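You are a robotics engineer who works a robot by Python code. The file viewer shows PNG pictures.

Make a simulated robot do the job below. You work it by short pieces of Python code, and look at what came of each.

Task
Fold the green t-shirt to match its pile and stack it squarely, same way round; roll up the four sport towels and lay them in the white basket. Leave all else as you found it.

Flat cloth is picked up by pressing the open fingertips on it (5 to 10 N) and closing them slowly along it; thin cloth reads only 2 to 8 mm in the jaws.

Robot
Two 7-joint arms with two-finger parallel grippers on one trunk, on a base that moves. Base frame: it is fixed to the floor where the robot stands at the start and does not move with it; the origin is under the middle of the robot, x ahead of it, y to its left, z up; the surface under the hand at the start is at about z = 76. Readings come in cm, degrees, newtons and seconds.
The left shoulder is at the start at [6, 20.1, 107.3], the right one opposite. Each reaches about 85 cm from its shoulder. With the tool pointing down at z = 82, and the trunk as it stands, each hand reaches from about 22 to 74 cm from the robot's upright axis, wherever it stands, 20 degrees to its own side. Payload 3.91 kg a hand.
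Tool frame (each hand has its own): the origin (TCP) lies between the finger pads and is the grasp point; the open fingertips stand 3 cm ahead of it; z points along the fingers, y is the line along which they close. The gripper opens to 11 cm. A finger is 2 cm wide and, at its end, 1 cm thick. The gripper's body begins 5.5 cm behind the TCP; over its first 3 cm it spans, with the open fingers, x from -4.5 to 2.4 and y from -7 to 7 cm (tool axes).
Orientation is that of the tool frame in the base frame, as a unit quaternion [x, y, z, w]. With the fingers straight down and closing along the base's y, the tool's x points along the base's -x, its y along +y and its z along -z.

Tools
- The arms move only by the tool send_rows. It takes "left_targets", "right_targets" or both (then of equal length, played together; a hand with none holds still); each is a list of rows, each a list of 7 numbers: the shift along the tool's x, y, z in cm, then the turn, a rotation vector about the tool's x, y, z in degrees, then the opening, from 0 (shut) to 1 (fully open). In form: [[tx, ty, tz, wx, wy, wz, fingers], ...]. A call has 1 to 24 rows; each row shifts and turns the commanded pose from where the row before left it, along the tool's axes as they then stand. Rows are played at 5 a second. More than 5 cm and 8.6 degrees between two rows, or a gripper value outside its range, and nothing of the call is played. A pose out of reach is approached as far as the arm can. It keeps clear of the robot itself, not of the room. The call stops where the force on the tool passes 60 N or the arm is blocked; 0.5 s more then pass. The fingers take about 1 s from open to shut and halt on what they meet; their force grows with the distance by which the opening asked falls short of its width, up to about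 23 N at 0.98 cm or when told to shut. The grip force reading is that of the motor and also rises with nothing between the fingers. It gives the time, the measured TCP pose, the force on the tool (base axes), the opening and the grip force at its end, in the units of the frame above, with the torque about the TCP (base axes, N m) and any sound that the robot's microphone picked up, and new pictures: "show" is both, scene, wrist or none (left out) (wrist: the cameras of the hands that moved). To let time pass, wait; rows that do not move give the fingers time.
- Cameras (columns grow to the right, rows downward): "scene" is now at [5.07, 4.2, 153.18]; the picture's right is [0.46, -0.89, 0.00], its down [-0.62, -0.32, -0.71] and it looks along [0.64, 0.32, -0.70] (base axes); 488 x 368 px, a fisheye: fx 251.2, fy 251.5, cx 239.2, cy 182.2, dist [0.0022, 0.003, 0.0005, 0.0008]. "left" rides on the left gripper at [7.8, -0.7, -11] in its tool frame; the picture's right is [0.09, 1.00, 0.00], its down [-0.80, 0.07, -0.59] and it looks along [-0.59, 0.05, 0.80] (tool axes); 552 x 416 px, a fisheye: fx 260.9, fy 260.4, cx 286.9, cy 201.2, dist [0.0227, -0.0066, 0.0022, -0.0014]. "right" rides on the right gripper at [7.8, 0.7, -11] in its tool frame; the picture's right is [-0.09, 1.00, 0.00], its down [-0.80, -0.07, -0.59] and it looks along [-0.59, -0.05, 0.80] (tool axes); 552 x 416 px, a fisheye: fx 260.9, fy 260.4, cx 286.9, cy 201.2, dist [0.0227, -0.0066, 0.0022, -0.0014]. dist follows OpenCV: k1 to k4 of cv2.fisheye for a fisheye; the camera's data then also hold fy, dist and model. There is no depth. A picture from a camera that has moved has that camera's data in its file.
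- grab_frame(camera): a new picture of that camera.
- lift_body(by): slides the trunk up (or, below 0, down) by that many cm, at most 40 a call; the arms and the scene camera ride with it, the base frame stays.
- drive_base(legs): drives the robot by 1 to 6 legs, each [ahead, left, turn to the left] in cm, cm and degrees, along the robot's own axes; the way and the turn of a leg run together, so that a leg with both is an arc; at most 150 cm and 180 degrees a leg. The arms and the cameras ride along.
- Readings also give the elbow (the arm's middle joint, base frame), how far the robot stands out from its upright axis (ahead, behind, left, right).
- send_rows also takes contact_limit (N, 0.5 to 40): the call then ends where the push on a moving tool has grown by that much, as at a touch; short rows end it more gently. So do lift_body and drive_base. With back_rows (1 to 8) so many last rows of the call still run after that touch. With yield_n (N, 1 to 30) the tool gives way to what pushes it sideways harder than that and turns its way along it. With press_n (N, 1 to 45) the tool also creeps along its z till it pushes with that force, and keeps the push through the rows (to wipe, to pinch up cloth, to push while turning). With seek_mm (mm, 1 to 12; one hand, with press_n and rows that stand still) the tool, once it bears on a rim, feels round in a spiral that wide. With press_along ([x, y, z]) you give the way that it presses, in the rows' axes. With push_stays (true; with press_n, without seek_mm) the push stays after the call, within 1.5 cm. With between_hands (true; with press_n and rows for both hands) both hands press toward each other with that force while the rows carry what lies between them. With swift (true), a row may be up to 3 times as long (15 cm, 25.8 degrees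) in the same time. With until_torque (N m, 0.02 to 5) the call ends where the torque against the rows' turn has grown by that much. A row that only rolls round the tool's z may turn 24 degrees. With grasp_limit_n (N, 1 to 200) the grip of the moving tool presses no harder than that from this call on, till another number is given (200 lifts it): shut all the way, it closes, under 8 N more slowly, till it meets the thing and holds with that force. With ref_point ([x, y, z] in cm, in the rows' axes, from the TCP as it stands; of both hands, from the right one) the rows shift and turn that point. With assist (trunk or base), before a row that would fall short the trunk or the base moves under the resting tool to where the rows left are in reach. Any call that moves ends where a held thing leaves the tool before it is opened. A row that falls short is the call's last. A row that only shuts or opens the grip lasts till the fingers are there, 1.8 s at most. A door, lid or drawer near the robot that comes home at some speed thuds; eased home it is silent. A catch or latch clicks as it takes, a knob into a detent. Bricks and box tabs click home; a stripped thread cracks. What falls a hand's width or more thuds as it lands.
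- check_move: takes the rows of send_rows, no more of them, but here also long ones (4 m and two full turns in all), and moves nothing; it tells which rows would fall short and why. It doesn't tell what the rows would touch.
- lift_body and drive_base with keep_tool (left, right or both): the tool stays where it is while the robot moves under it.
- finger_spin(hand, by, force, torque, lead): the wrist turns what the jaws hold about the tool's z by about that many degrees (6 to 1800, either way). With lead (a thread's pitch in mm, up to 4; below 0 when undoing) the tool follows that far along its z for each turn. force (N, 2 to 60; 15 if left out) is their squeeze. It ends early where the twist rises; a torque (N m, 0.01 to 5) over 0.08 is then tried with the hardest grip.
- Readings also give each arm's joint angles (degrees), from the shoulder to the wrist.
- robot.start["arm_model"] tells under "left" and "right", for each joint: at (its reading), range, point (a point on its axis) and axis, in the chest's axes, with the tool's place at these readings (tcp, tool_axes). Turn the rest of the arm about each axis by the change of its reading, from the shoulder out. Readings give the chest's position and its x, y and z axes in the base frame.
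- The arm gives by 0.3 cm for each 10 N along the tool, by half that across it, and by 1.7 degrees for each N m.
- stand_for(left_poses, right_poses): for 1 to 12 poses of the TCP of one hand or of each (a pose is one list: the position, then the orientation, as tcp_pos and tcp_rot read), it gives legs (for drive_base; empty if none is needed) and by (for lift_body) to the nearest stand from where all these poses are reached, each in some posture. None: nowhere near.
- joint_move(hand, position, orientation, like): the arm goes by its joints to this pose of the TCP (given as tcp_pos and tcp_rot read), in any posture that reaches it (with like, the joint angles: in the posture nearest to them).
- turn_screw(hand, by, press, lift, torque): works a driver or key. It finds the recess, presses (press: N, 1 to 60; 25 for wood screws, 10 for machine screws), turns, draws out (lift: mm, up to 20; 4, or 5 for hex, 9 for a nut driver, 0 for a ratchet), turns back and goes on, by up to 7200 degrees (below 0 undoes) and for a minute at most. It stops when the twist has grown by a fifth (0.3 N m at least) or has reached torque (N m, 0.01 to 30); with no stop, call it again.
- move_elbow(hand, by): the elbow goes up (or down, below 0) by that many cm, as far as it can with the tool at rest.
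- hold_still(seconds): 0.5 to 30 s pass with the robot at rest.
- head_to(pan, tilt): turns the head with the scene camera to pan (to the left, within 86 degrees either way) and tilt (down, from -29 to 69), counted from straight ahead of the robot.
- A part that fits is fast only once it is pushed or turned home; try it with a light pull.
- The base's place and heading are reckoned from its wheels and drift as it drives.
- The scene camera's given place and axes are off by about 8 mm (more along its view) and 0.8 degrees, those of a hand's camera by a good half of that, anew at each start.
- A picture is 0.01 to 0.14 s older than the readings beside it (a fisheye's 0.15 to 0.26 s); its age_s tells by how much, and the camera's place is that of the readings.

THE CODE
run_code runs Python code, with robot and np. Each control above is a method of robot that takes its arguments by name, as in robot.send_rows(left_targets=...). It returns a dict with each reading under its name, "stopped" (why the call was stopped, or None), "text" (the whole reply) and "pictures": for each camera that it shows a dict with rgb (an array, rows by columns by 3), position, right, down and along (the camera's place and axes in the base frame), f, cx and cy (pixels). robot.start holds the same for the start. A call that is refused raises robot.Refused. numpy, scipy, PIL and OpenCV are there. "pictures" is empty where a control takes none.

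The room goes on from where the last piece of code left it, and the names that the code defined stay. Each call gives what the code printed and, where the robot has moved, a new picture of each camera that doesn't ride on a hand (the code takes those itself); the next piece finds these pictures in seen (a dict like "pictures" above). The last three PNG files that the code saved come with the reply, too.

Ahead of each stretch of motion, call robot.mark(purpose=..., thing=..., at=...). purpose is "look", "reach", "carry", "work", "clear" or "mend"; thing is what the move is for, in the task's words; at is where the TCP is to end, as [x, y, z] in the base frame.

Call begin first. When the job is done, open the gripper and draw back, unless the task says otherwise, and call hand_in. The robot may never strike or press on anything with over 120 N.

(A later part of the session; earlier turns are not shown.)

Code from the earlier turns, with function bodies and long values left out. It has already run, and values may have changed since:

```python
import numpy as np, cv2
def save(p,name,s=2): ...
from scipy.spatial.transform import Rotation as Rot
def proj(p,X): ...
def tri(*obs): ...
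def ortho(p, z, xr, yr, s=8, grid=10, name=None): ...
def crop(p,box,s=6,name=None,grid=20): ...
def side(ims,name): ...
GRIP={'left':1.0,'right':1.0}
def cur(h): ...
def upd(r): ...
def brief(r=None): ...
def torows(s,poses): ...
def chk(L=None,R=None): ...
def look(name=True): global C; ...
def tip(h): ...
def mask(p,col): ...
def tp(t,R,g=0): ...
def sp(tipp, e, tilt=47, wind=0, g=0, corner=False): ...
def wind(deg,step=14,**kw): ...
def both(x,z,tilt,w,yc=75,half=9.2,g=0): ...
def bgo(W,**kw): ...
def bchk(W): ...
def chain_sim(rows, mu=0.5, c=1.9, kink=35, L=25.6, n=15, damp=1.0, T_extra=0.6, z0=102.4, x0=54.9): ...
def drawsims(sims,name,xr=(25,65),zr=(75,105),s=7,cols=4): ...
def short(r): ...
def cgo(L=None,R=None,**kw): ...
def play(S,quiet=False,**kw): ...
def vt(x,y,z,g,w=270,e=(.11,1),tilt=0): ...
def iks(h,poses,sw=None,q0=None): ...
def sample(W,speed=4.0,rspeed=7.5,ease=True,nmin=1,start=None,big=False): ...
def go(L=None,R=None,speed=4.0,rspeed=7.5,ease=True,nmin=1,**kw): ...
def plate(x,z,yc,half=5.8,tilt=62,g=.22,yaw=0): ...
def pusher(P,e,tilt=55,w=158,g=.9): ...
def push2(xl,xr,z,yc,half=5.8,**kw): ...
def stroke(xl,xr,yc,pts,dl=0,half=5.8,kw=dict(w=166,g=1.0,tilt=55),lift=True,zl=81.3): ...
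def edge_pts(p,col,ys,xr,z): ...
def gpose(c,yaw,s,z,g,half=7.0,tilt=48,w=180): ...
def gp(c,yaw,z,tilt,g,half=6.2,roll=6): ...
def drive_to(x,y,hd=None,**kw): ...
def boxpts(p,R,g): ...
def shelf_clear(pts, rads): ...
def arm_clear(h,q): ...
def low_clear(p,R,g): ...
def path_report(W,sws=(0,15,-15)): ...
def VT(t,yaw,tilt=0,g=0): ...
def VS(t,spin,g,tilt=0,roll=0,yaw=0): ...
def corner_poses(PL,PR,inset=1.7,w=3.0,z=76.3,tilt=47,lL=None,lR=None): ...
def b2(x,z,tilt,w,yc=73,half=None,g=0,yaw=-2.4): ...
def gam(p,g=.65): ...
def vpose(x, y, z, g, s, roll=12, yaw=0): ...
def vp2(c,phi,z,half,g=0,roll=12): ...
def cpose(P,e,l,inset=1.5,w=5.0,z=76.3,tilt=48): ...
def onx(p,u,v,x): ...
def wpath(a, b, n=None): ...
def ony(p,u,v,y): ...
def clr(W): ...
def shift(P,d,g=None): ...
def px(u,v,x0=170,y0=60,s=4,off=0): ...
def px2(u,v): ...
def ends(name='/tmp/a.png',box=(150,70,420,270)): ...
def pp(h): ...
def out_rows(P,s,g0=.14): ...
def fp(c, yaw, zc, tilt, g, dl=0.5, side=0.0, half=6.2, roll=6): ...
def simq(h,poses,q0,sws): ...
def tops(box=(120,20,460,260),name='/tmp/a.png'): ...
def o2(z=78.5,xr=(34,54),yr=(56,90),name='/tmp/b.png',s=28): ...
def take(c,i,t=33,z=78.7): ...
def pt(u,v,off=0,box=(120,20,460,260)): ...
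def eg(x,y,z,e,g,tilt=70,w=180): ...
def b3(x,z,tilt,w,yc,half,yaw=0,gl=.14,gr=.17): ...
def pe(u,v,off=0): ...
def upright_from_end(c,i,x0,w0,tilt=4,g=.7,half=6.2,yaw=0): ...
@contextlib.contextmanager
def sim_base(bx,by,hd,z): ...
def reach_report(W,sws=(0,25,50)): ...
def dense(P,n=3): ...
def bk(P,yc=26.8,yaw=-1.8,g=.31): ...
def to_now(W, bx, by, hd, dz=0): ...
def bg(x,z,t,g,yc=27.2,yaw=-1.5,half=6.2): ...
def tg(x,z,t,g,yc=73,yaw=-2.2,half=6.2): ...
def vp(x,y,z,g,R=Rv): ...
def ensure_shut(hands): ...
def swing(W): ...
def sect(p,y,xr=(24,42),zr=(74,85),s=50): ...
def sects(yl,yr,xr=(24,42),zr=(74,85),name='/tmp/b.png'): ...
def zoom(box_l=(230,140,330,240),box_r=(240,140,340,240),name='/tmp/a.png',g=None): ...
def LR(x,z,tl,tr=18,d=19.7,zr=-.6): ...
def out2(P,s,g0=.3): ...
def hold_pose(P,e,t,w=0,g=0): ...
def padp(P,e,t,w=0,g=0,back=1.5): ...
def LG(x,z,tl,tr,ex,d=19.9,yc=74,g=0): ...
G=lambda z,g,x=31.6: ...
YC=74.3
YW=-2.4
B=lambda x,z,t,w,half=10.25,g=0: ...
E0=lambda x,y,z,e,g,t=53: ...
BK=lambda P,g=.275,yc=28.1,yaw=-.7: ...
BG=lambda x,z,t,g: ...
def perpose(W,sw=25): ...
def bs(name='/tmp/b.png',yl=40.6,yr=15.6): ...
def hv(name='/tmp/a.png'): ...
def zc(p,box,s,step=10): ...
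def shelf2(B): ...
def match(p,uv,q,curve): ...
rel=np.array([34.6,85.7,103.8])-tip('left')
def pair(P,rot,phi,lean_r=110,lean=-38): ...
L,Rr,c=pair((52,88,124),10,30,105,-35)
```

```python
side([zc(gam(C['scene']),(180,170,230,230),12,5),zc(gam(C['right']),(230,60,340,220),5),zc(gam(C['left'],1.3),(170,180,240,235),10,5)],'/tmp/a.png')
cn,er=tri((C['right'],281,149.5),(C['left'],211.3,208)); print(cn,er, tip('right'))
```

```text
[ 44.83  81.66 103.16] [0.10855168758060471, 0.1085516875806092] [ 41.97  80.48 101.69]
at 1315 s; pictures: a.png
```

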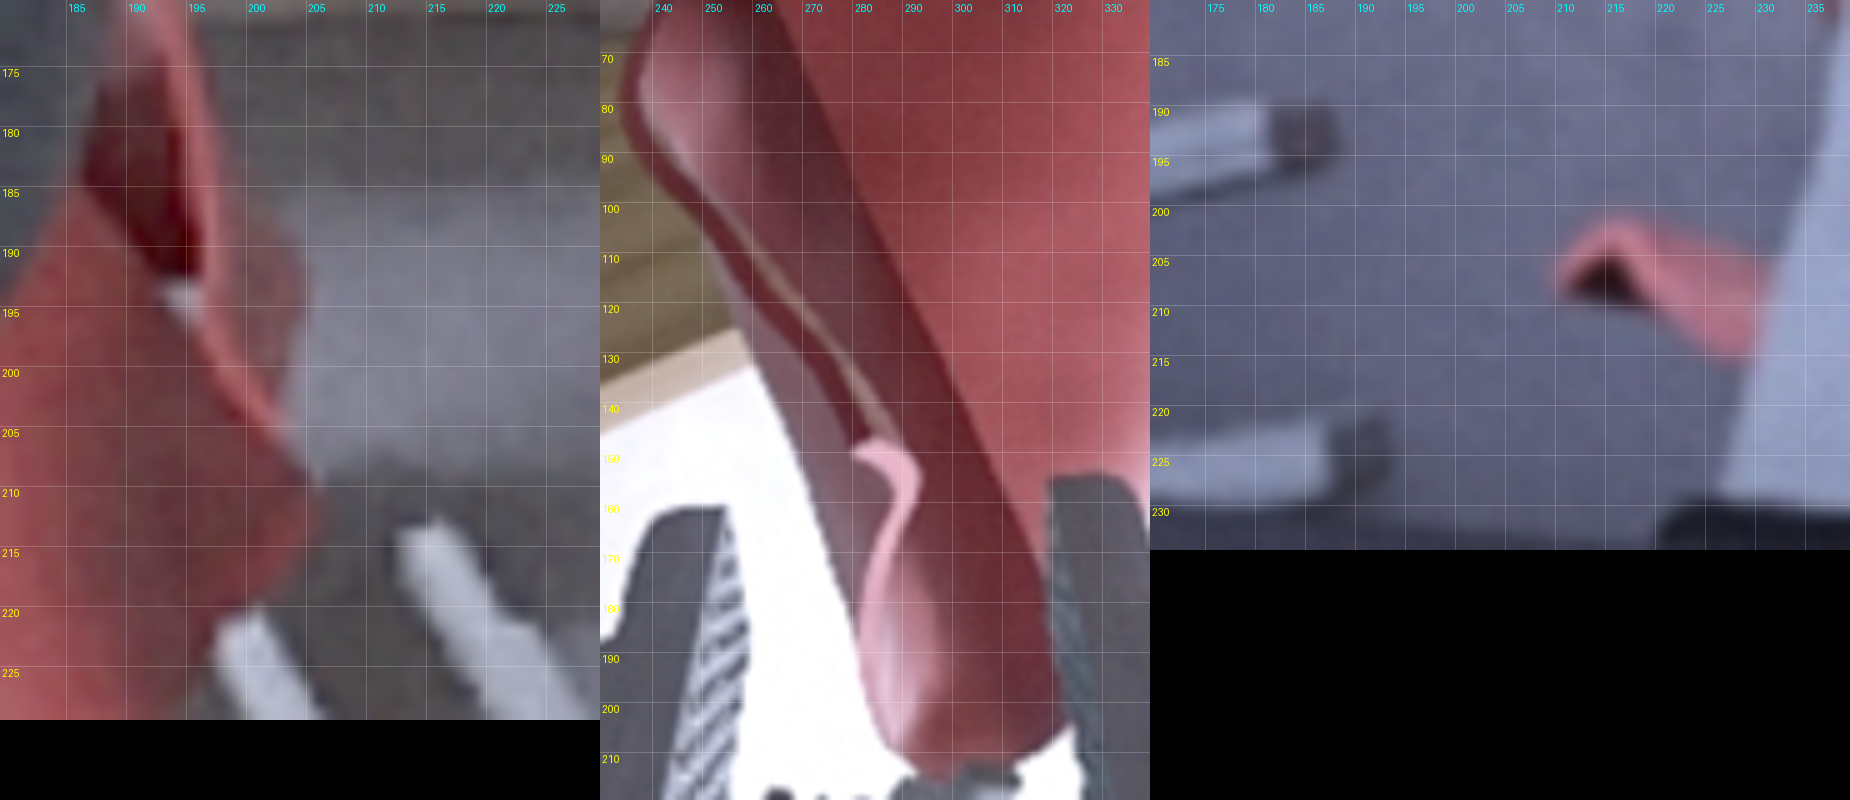

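```python
er_=(np.cos(np.radians(30)),np.sin(np.radians(30)))
T=np.array([47.2,82.85,104.05])
robot.mark(purpose='reach',thing='red sport towel',at=[44.7,81.4,103.3])
cgo(None,[sp(T,er_,105,0,.3)],speed=1.5)
look(); a=crop(gam(C['right']),(210,60,370,230),5,grid=0)
r=upd(robot.send_rows(right_targets=[[0,0,0,0,0,0,g] for g in (.24,.18,.12,.06,0,0,0)])); GRIP['right']=0.; ensure_shut(['right']); brief()
look(); side([a,crop(gam(C['right']),(210,60,370,230),5,grid=0)],'/tmp/a.png'); side([zc(gam(C['scene']),(170,165,240,245),11,5),zc(gam(C['left'],1.3),(170,170,250,245),11,5)],'/tmp/b.png')
```

```text
t 1318.4 stopped: None
left [ 52.43  86.41 126.52] z [-0.15  0.56 -0.82] y [0.96 0.27 0.01] F [1.9, -0.9, -1.7] open 0.29 gf 23.5 elb [25.6, 83.6, 138.5] q [-36.8, 54.4, -36.2, 37.0, -23.7, 115.1, -68.4]
right [ 44.59  81.42 103.3 ] z [0.84 0.48 0.26] y [-0.5   0.87  0.  ] F [-1.1, 2.7, 0.1] open 3.3 gf 0.1 elb [29.5, 40.5, 98.8] q [29.9, 108.5, 54.8, 114.6, -48.9, -65.7, -81.1]
["right joints allow a turn about the tool's z of: [260.0, -180.0]"]
t 1326.4 stopped: None
left [ 52.43  86.41 126.52] z [-0.15  0.56 -0.82] y [0.96 0.27 0.01] F [1.9, -0.7, -1.6] open 0.29 gf 23.4 elb [25.6, 83.6, 138.4] q [-36.8, 54.4, -36.2, 37.0, -23.7, 115.1, -68.4]
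right [ 44.63  81.42 103.24] z [0.83 0.48 0.26] y [-0.5   0.87  0.  ] F [-0.7, 2.3, 0.2] open 0.32 gf 23.2 elb [29.6, 40.5, 98.8] q [29.9, 108.4, 54.8, 114.6, -48.9, -65.6, -81.0]
["right joints allow a turn about the tool's z of: [260.0, -180.0]"]
at 1327 s; pictures: scene, a.png, b.png
```

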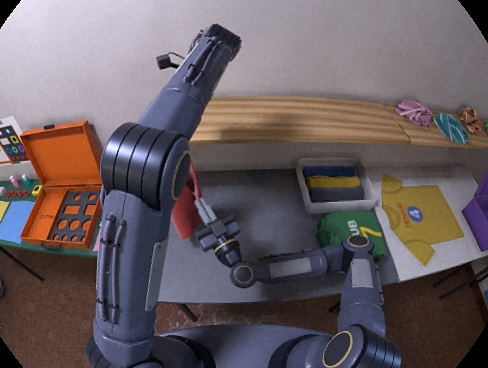

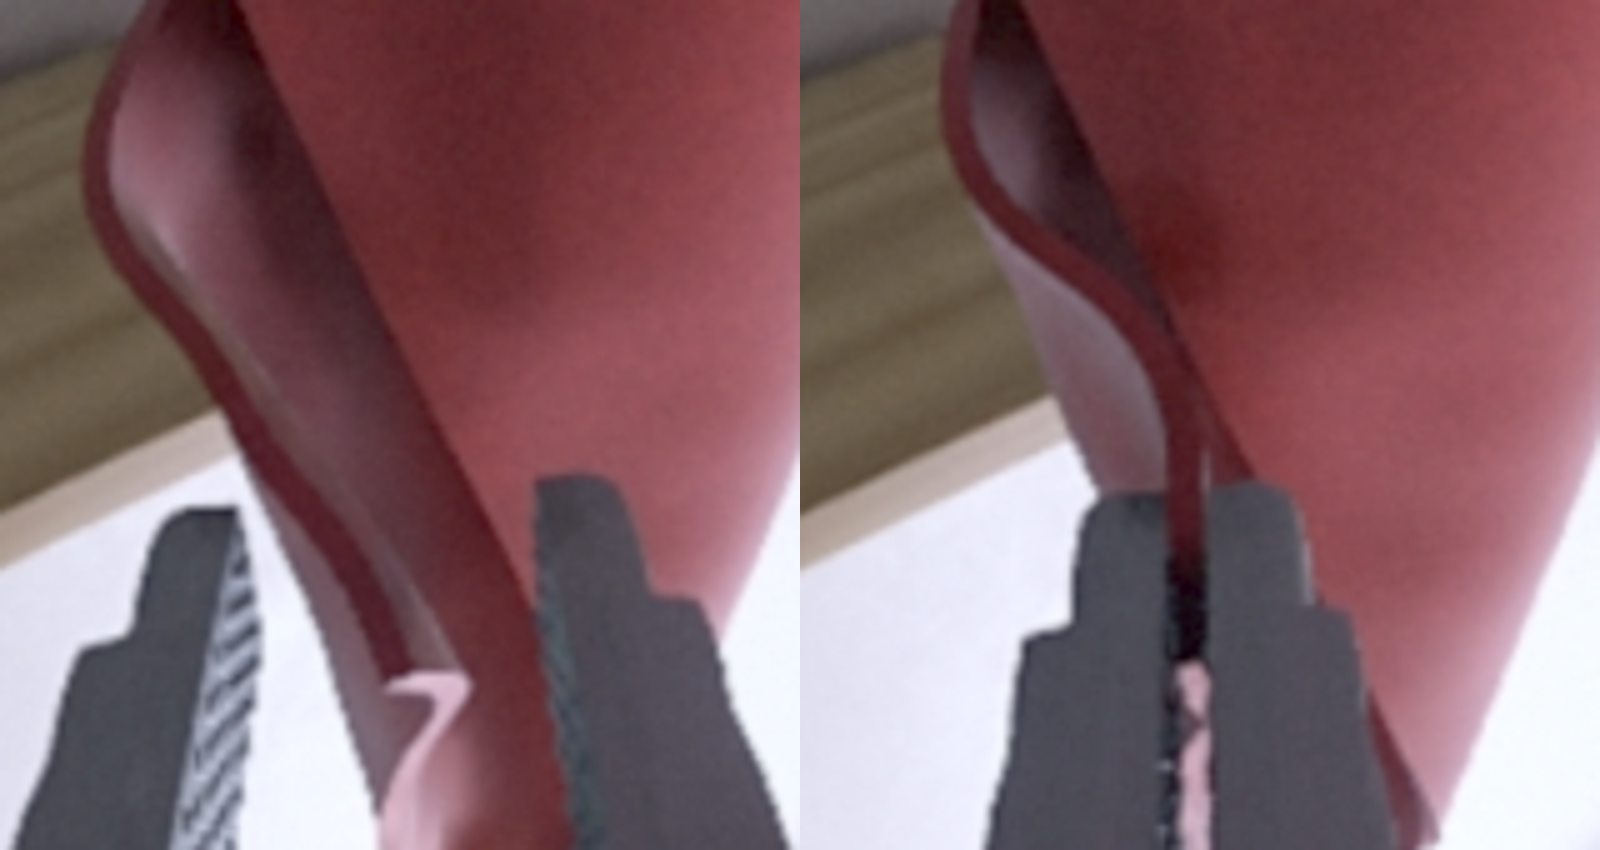

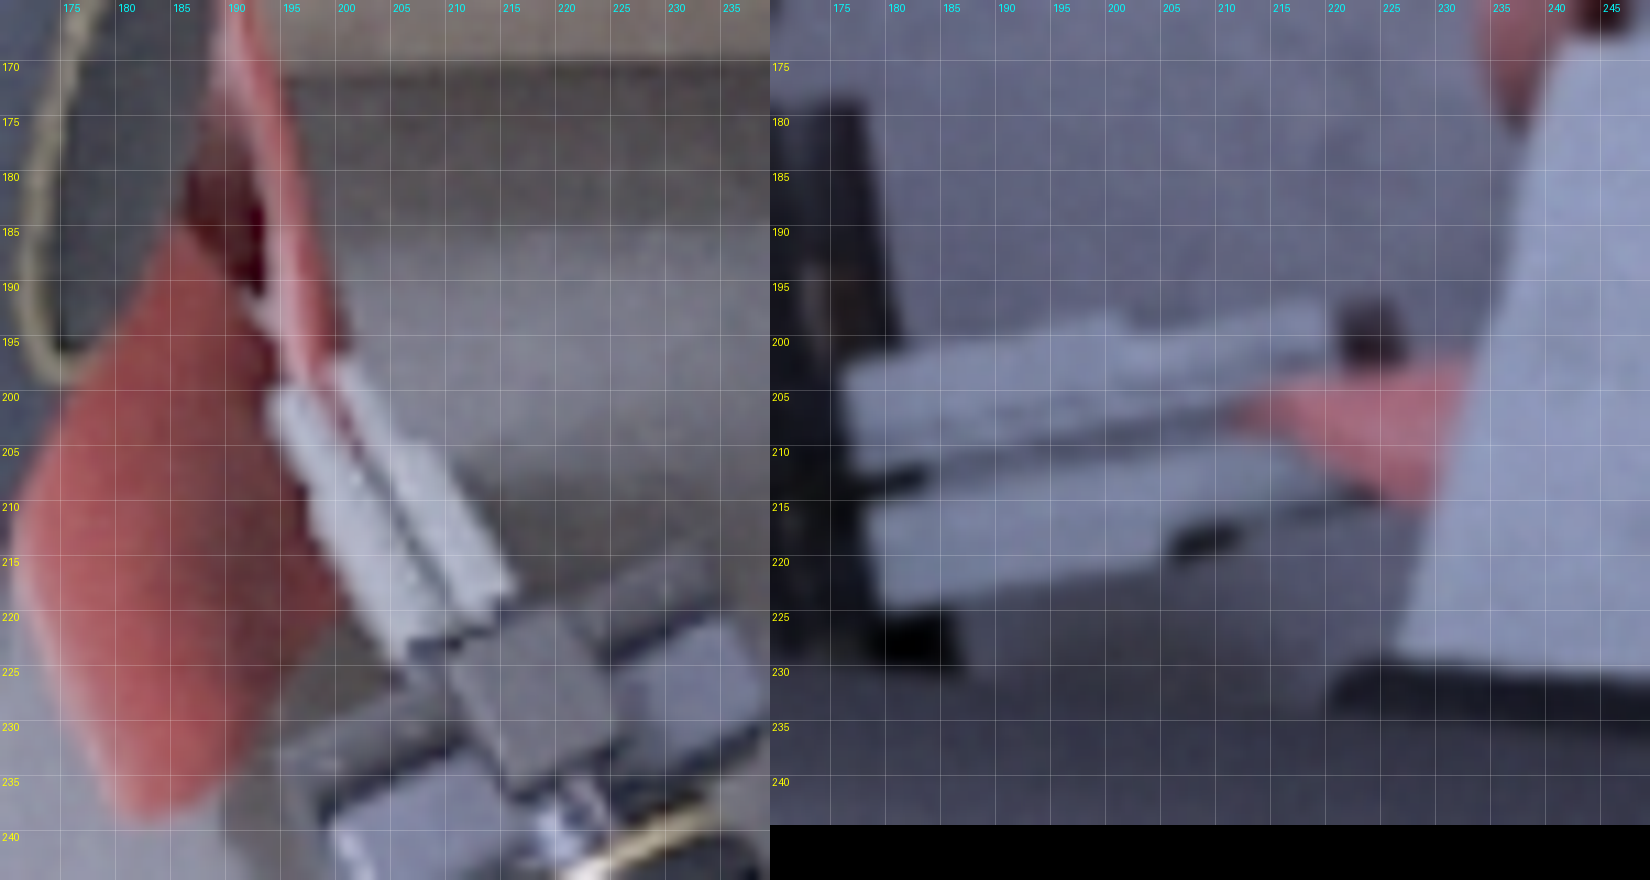

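```python
def ctip(h): p,R,_=cur(h)[:3] if len(cur(h))>2 else (*cur(h),0); return p+3*R.apply([0,0,1])
a,b=ctip('left'),ctip('right'); print(a,b,np.linalg.norm(a-b))
m0=(a+b)/2; u0=(a-b)/np.linalg.norm(a-b); m1=np.array([39,76.5,118.]); u1=np.array([0,1.,0])
WL=[];WR=[]
for s in np.linspace(0,1,7)[1:]:
    u=(1-s)*u0+s*u1; u/=np.linalg.norm(u); m=(1-s)*m0+s*m1; d=20.6
    an=np.radians(-74.3+s*(-90+74.3)); ar=np.radians(30+60*min(1,s*1.15))
    WL.append(sp(m+d/2*u,(np.cos(an),np.sin(an)),-35+s*83,0,0)); WR.append(sp(m-d/2*u,(np.cos(ar),np.sin(ar)),105-s*50,0,0))
print(chk(WL,WR)['text'])
robot.mark(purpose='work',thing='red sport towel',at=list(np.round(WR[-1][0],1)))
cgo(WL,WR,speed=2.5,rspeed=6)
upd(robot.hold_still(seconds=1.0))
look(); save(C['scene'],'/tmp/a.png',3); hv('/tmp/b.png')
```

```text
[ 51.98  88.08 124.07] [ 47.13  82.87 104.03] 21.260964159352117
every row is in reach
every row is in reach
t 1330.2 stopped: None
left [ 39.    89.01 119.97] z [ 0.   -0.74 -0.67] y [1. 0. 0.] F [-2.3, 1.8, -0.1] open 0.29 gf 22.8 elb [10.0, 103.1, 146.0] q [-13.9, 9.8, -25.4, 101.1, 33.0, 76.2, -109.0]
right [ 39.    63.85 119.84] z [ 0.    0.82 -0.58] y [-1.  0.  0.] F [0.4, 0.0, -0.1] open 0.29 gf 23.1 elb [15.9, 26.1, 129.5] q [52.8, 46.2, 87.5, 102.0, -16.9, 59.4, -58.7]
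["left joints allow a turn about the tool's z of: [60.0, -310.0]", "right joints allow a turn about the tool's z of: [270.0, -150.0]"]
at 1333 s; pictures: scene, a.png, b.png
```

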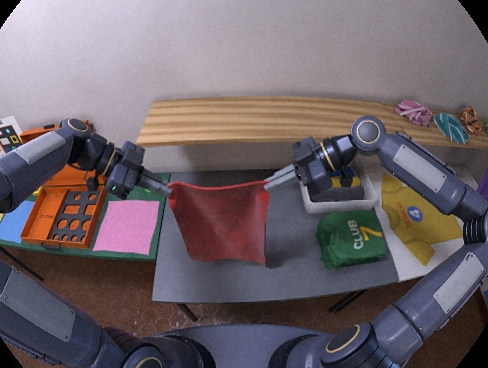

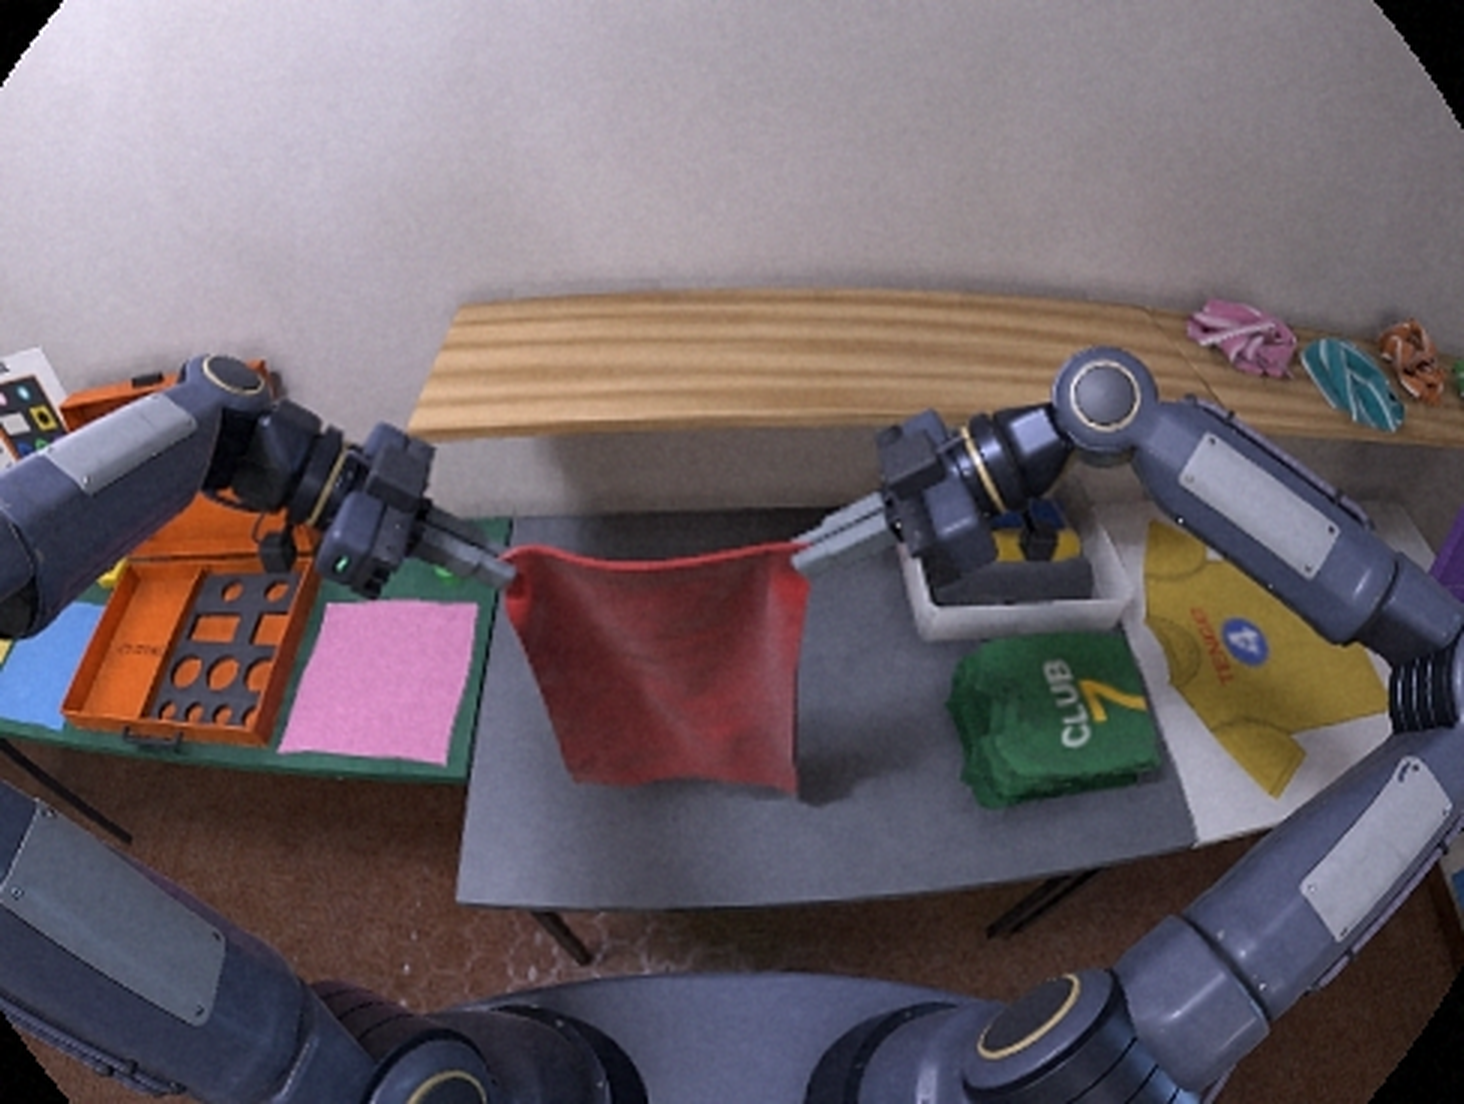

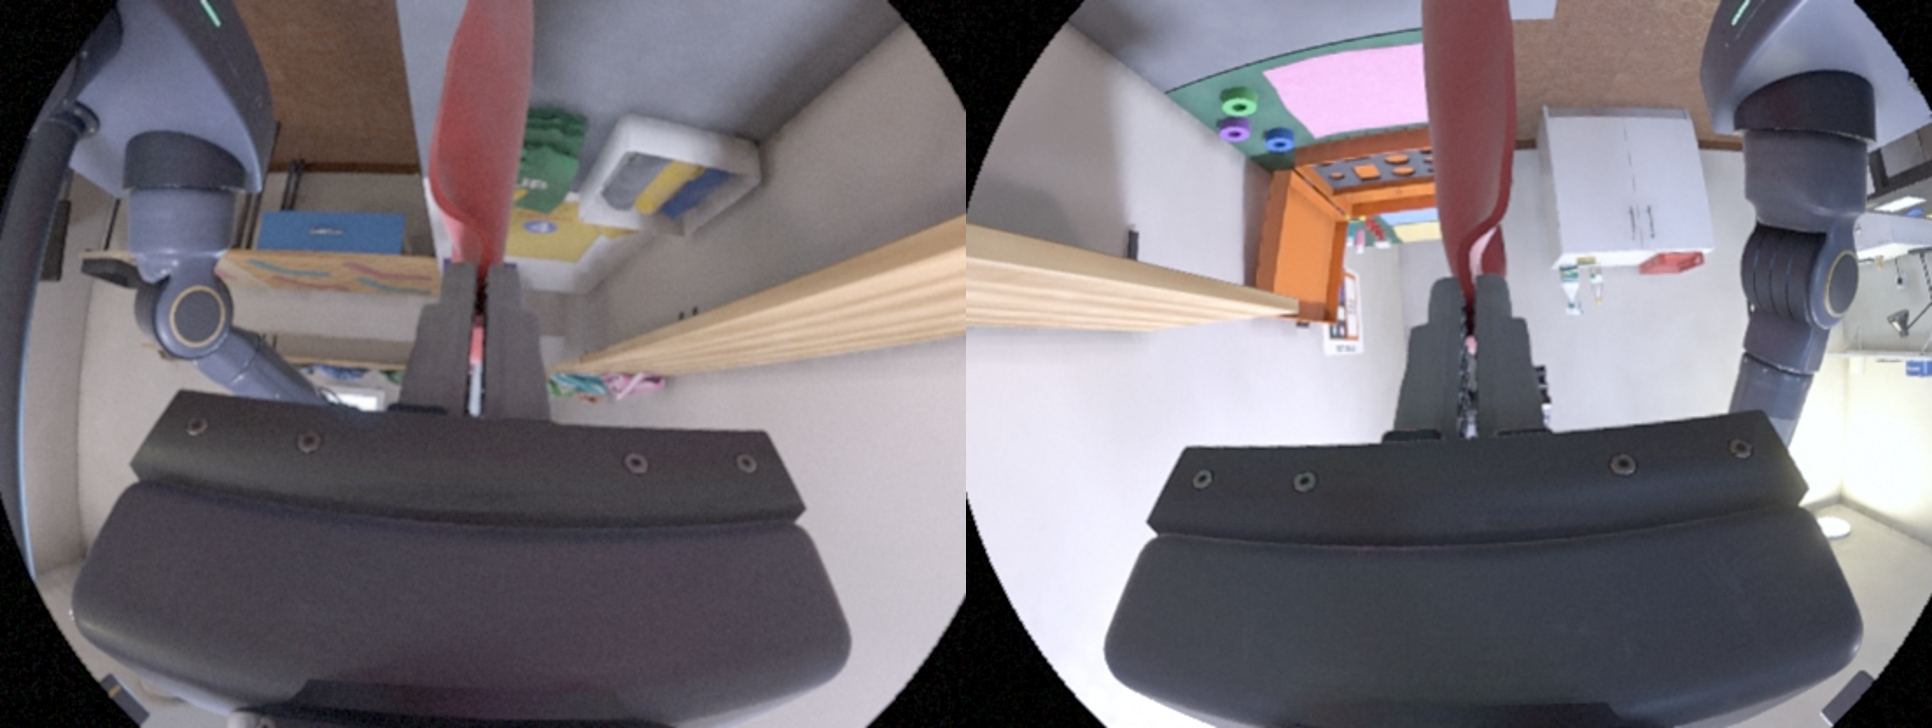

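```python
def shelf_clear(pts,rads):
    pts=np.array(pts); e=59.3+.008*pts[:,1]; dx=np.maximum(e-pts[:,0],0); dz=np.maximum(np.maximum(111.3-pts[:,2],pts[:,2]-114.2),0); dy=np.maximum(pts[:,1]-102,0)
    return (np.sqrt(dx**2+dz**2+dy**2)-rads).min()
def LT(x,z,tl,tr,ex,w=0,d=20.7,yc=75.5,g=0): return (sp((x,yc+d/2,z),(ex,-1),tl,w,g),sp((x,yc-d/2,z),(ex,1),tr,w,g))
WL=[LT(35.5,114.8,48,55,0)]
W2=[LT(39,111.6,49,55,.05),LT(44.5,106.5,50,55,.15),LT(52,98.8,51,54,.35,5),LT(60,90.3,50,52,.55,12),LT(67,82.8,47,48,.75,20),LT(72.2,78.0,45,45,.85,28)]
print(bchk(WL+W2)['text']); perpose(W2); perpose(W2,0); clr(W2)
```

```text
every row is in reach
every row is in reach
[18.0, [38.1, 103.6, 127.0], [12.1, 107.2, 143.9], 17.5, [38.0, 45.9, 125.1], [13.5, 39.4, 143.1]]
[12.8, [41.8, 103.7, 121.6], [17.9, 108.2, 141.1], 12.6, [41.6, 46.1, 120.0], [19.0, 39.1, 140.2]]
[8.0, [46.0, 103.1, 113.6], [24.9, 108.6, 135.9], 8.0, [45.7, 47.2, 112.6], [25.4, 39.6, 135.1]]
[6.4, [51.3, 101.6, 105.4], [31.2, 107.2, 128.6], 6.6, [51.1, 48.9, 104.8], [31.2, 41.7, 127.7]]
[6.6, [56.7, 99.6, 98.8], [35.2, 104.3, 121.0], 6.8, [56.5, 51.2, 98.5], [34.7, 45.0, 120.0]]
[7.5, [61.4, 98.5, 94.6], [36.9, 101.0, 113.7], 8.1, [61.4, 52.5, 94.6], [35.8, 48.7, 112.0]]
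[18.0, [38.1, 103.6, 127.0], [14.6, 96.3, 146.2], 17.5, [38.0, 45.9, 125.1], [14.9, 50.4, 145.5]]
[12.8, [41.8, 103.7, 121.6], [20.4, 97.7, 143.5], 12.6, [41.6, 46.1, 120.0], [20.4, 49.8, 142.6]]
[8.0, [46.0, 103.1, 113.6], [27.3, 98.6, 138.2], 8.0, [45.7, 47.2, 112.6], [26.8, 49.7, 137.3]]
[6.4, [51.3, 101.6, 105.4], [33.2, 98.4, 130.6], 6.6, [51.1, 48.9, 104.8], [32.3, 50.4, 129.6]]
[6.1, [56.7, 99.6, 98.8], [36.6, 97.1, 122.5], 6.4, [56.5, 51.2, 98.5], [35.4, 51.8, 121.4]]
[7.0, [61.4, 98.5, 94.6], [37.7, 96.3, 114.8], 7.7, [61.4, 52.5, 94.6], [36.1, 52.6, 112.9]]
[111.7, 110.0] [14.5, 14.2]
[106.3, 104.9] [9.2, 9.0]
[98.2, 97.4] [4.0, 4.1]
[89.9, 89.3] [10.5, 10.7]
[83.2, 83.0] [15.8, 15.9]
[79.2, 79.2] [20.0, 20.0]
at 1333 s; pictures: scene
```

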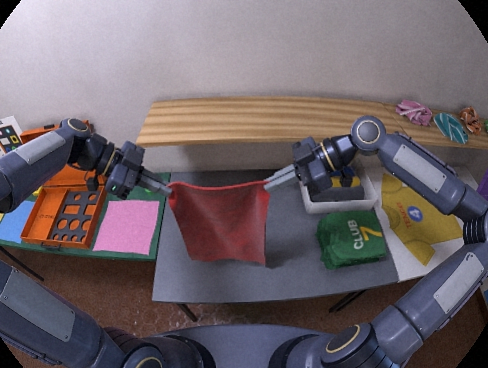

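```python
robot.mark(purpose='carry',thing='red sport towel',at=[70.8,63.5,80])
bgo(WL,speed=1.5)
bgo(W2,speed=3.0)
look(); save(C['scene'],'/tmp/a.png',3); hv('/tmp/b.png'); ortho(C['scene'],76.3,(24,86),(44,104),14,2,'/tmp/c.png')
```

```text
t 1334.4 stopped: None
left [ 35.46  88.08 116.85] z [-0.   -0.75 -0.67] y [ 1.  0. -0.] F [-2.5, 1.7, 0.0] open 0.29 gf 22.8 elb [8.2, 103.7, 146.1] q [-13.7, 6.7, -25.2, 111.2, 32.9, 70.3, -112.7]
right [ 35.51  62.65 116.56] z [ 0.    0.82 -0.58] y [-1.  0.  0.] F [0.3, -0.2, -0.1] open 0.29 gf 22.6 elb [12.9, 24.3, 128.5] q [61.3, 46.8, 89.9, 111.4, -17.4, 55.3, -61.0]
["left joints allow a turn about the tool's z of: [60.0, -290.0]", "right joints allow a turn about the tool's z of: [280.0, -150.0]"]
t 1340.0 stopped: None
left [70.8  87.28 80.11] z [ 0.45 -0.54 -0.71] y [ 0.46  0.82 -0.33] F [-1.0, 0.7, 0.5] open 0.29 gf 22.8 elb [37.7, 94.8, 115.1] q [4.3, 87.0, -27.0, 42.1, 72.8, 42.4, -77.5]
right [70.96 63.86 80.25] z [ 0.46  0.55 -0.7 ] y [-0.46  0.82  0.33] F [0.5, 1.7, 1.5] open 0.29 gf 23.4 elb [34.4, 44.3, 108.2] q [15.5, 95.5, 40.1, 34.1, -24.3, 32.7, -37.2]
["left joints allow a turn about the tool's z of: [100.0, -250.0]", "right joints allow a turn about the tool's z of: [230.0, -140.0]"]
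at 1340 s; pictures: scene, a.png, b.png, c.png
```

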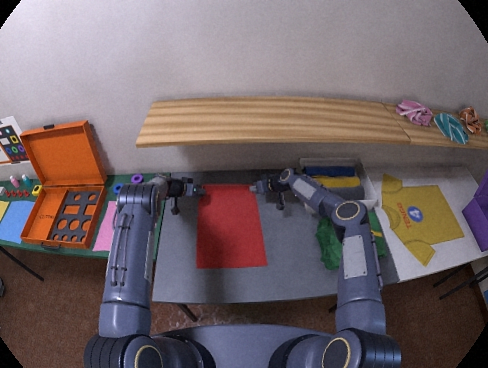

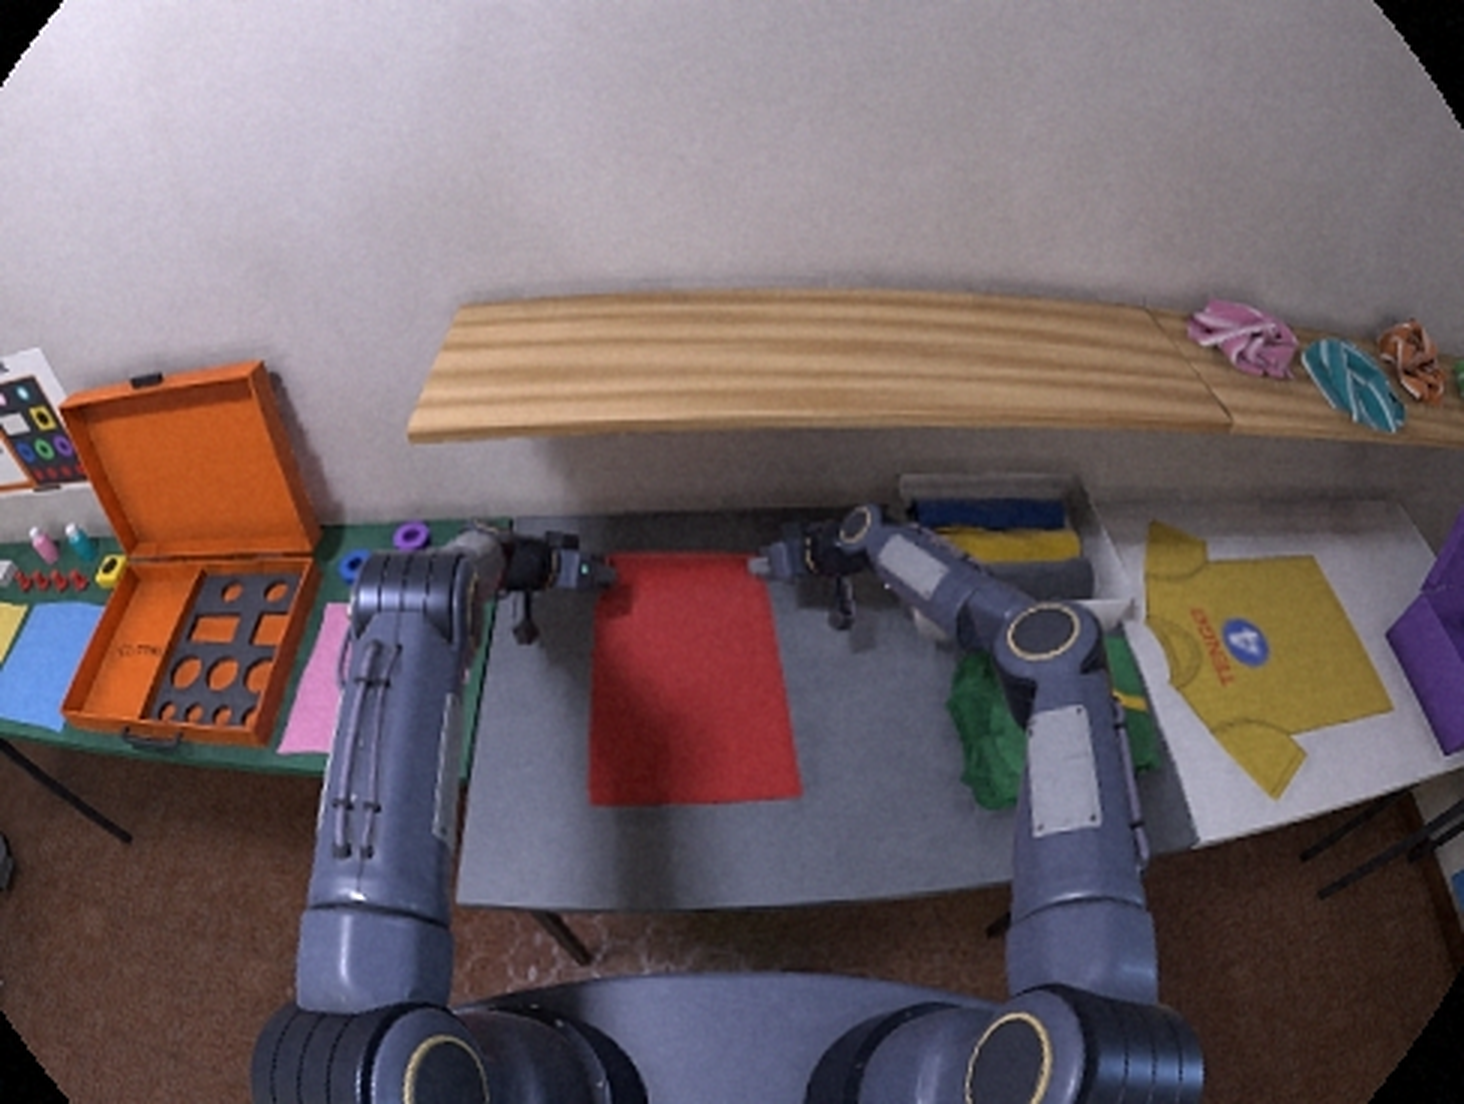

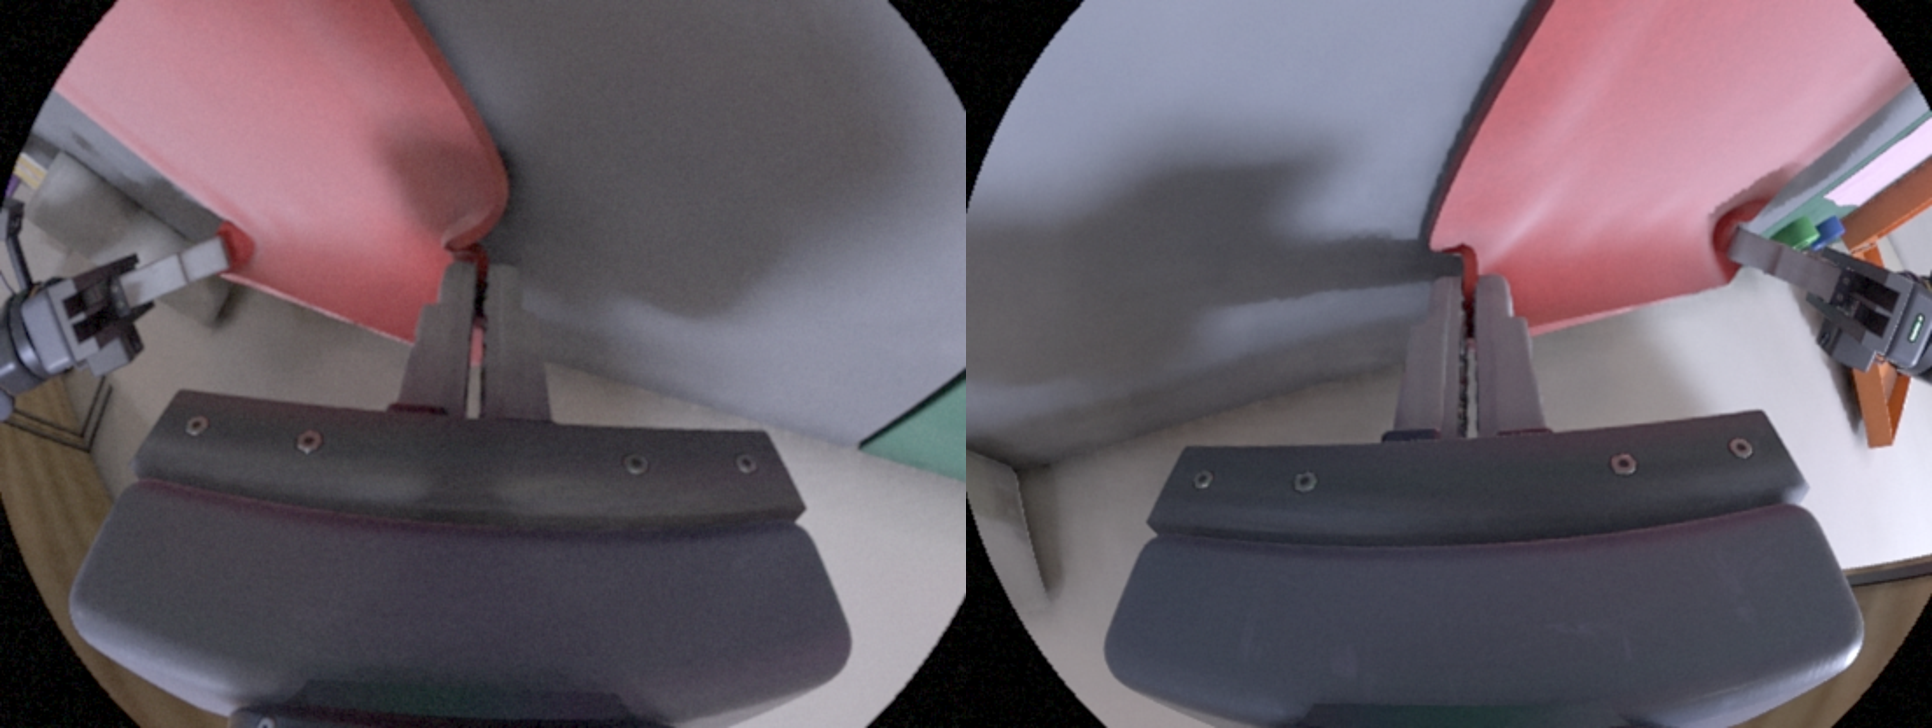

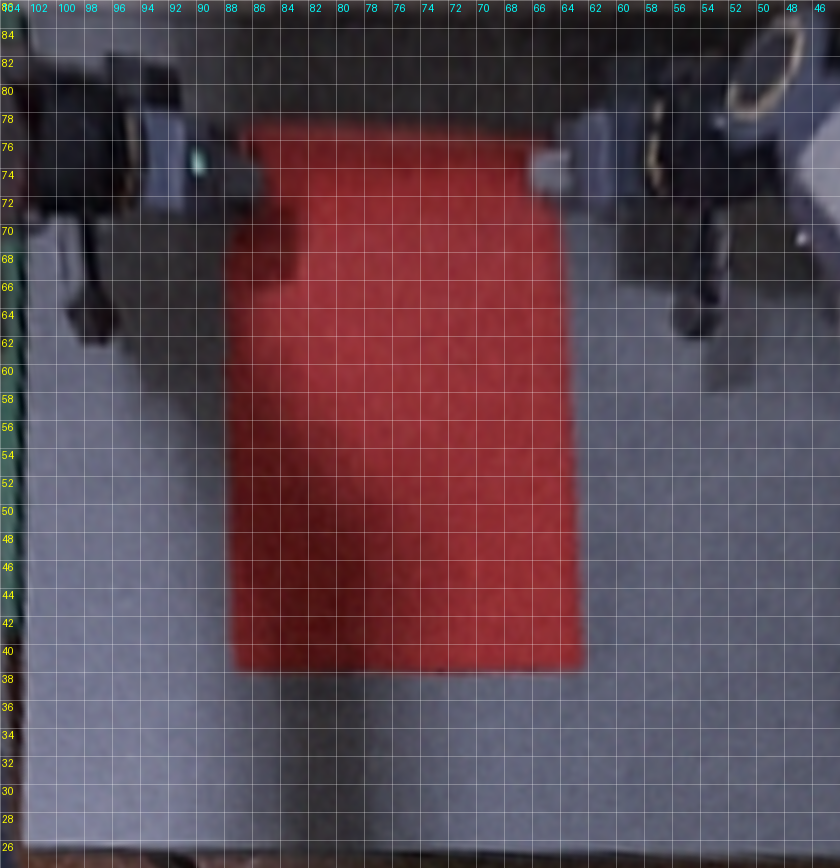

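```python
print(YC,YW)
robot.mark(purpose='clear',thing='red sport towel',at=[60,58,86])
W=[LT(72.9,78.1,45,45,.85,28,d=21.2,g=.2),LT(73,78.6,45,45,.85,28,d=26.5,g=.25),LT(70,82,46,46,.7,20,d=33,g=.3),LT(58,85,47,47,.35,8,d=33,g=.4)]
print(bchk(W)['text']); perpose(W); print([[low_clear(*w[i]) for i in (1,)] for w in W])
```

```text
74.3 -2.4
every row is in reach
every row is in reach
[7.3, [62.1, 98.8, 94.7], [37.1, 100.9, 113.3], 7.9, [62.1, 52.2, 94.7], [36.0, 48.9, 111.4]]
[7.1, [62.2, 101.4, 95.2], [36.8, 102.2, 113.3], 7.6, [62.2, 49.6, 95.2], [35.8, 47.5, 111.7]]
[6.4, [60.3, 105.9, 98.3], [35.5, 105.8, 117.2], 5.6, [60.3, 45.1, 98.3], [34.9, 43.4, 116.4]]
[9.9, [52.3, 108.2, 101.0], [31.6, 110.3, 124.3], 8.0, [52.3, 42.8, 101.0], [31.6, 38.7, 124.0]]
[[(99, 99, np.float64(75.6))], [(99, 99, np.float64(75.7))], [(99, 99, np.float64(73.9))], [(np.float64(2.9), 99, np.float64(63.9))]]
at 1340 s; pictures: scene
```

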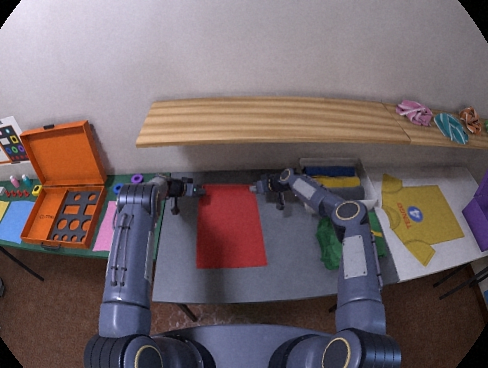

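```python
PL=np.array([38.7,87.4]); PR=np.array([38.7,62.4]); l=np.array([1,0.])
pre=(cpose(PL,np.array([0,-1.]),l,1.55,5.0,80.0),cpose(PR,np.array([0,1.]),l,1.55,5.0,80.0))
W=[LT(72.9,78.1,45,45,.85,28,d=21.2,g=.2),LT(73,78.6,45,45,.85,28,d=26.5,g=.25),LT(71,83,46,46,.7,20,d=29,g=.3),LT(58,86,47,47,.35,8,d=24,g=.4),LT(45,84,48,48,.1,0,d=22,g=.45),pre]
print(bchk(W)['text']); S=sample({'left':[w[0] for w in W],'right':[w[1] for w in W]},4,7.5,True,1,big=False)
print([round(float(boxpts(*s)[:,1].min()),1) for s in S['right']],[low_clear(*s)[0] for s in S['right']])
bgo(W[:1],speed=.5,nmin=4,ease=False)
bgo(W[1:],speed=3.5)
look(); save(C['scene'],'/tmp/a.png',3)
side([ortho(C['left'],76.4,(32,50),(78,96),50,1),ortho(C['right'],76.4,(32,50),(54,72),50,1)],'/tmp/b.png'); ortho(C['scene'],76.3,(24,86),(44,104),14,2,'/tmp/c.png')
```

```text
every row is in reach
every row is in reach
[51.2, 48.2, 46.4, 45.5, 45.2, 45.2, 45.2, 45.2, 45.3, 45.5, 45.7, 45.8] [99, 99, 99, 99, 99, 99, 99, 99, 99, 99, 99, 99]
t 1342.0 stopped: None
left [71.55 87.75 80.25] z [ 0.46 -0.54 -0.71] y [ 0.45  0.83 -0.33] F [-1.0, 1.7, 0.5] open 2.18 gf 0.1 elb [37.7, 95.0, 114.4] q [5.0, 87.9, -27.5, 39.3, 72.1, 43.1, -75.4]
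right [71.52 63.24 80.26] z [ 0.46  0.54 -0.71] y [-0.46  0.82  0.33] F [0.4, 1.0, 1.1] open 2.21 gf 0.0 elb [34.4, 44.8, 108.0] q [14.8, 96.1, 40.2, 31.3, -24.2, 34.3, -37.5]
["left joints allow a turn about the tool's z of: [100.0, -240.0]", "right joints allow a turn about the tool's z of: [230.0, -140.0]"]
t 1346.0 stopped: None
left [41.81 87.47 82.68] z [-0.   -0.74 -0.67] y [ 1. -0. -0.] F [-2.4, 1.6, 0.1] open 4.99 gf 0.1 elb [34.3, 101.4, 126.8] q [8.6, 63.5, -20.3, 98.1, 64.0, 51.8, -162.7]
right [41.8  62.51 82.61] z [ 0.01  0.75 -0.67] y [-1.    0.01  0.  ] F [0.3, -0.1, 0.4] open 4.99 gf 0.1 elb [23.5, 26.8, 111.6] q [47.9, 79.5, 46.7, 96.2, -40.9, 35.3, -82.5]
["left joints allow a turn about the tool's z of: [100.0, -340.0]", "right joints allow a turn about the tool's z of: [330.0, -110.0]"]
at 1346 s; pictures: scene, a.png, b.png, c.png
```

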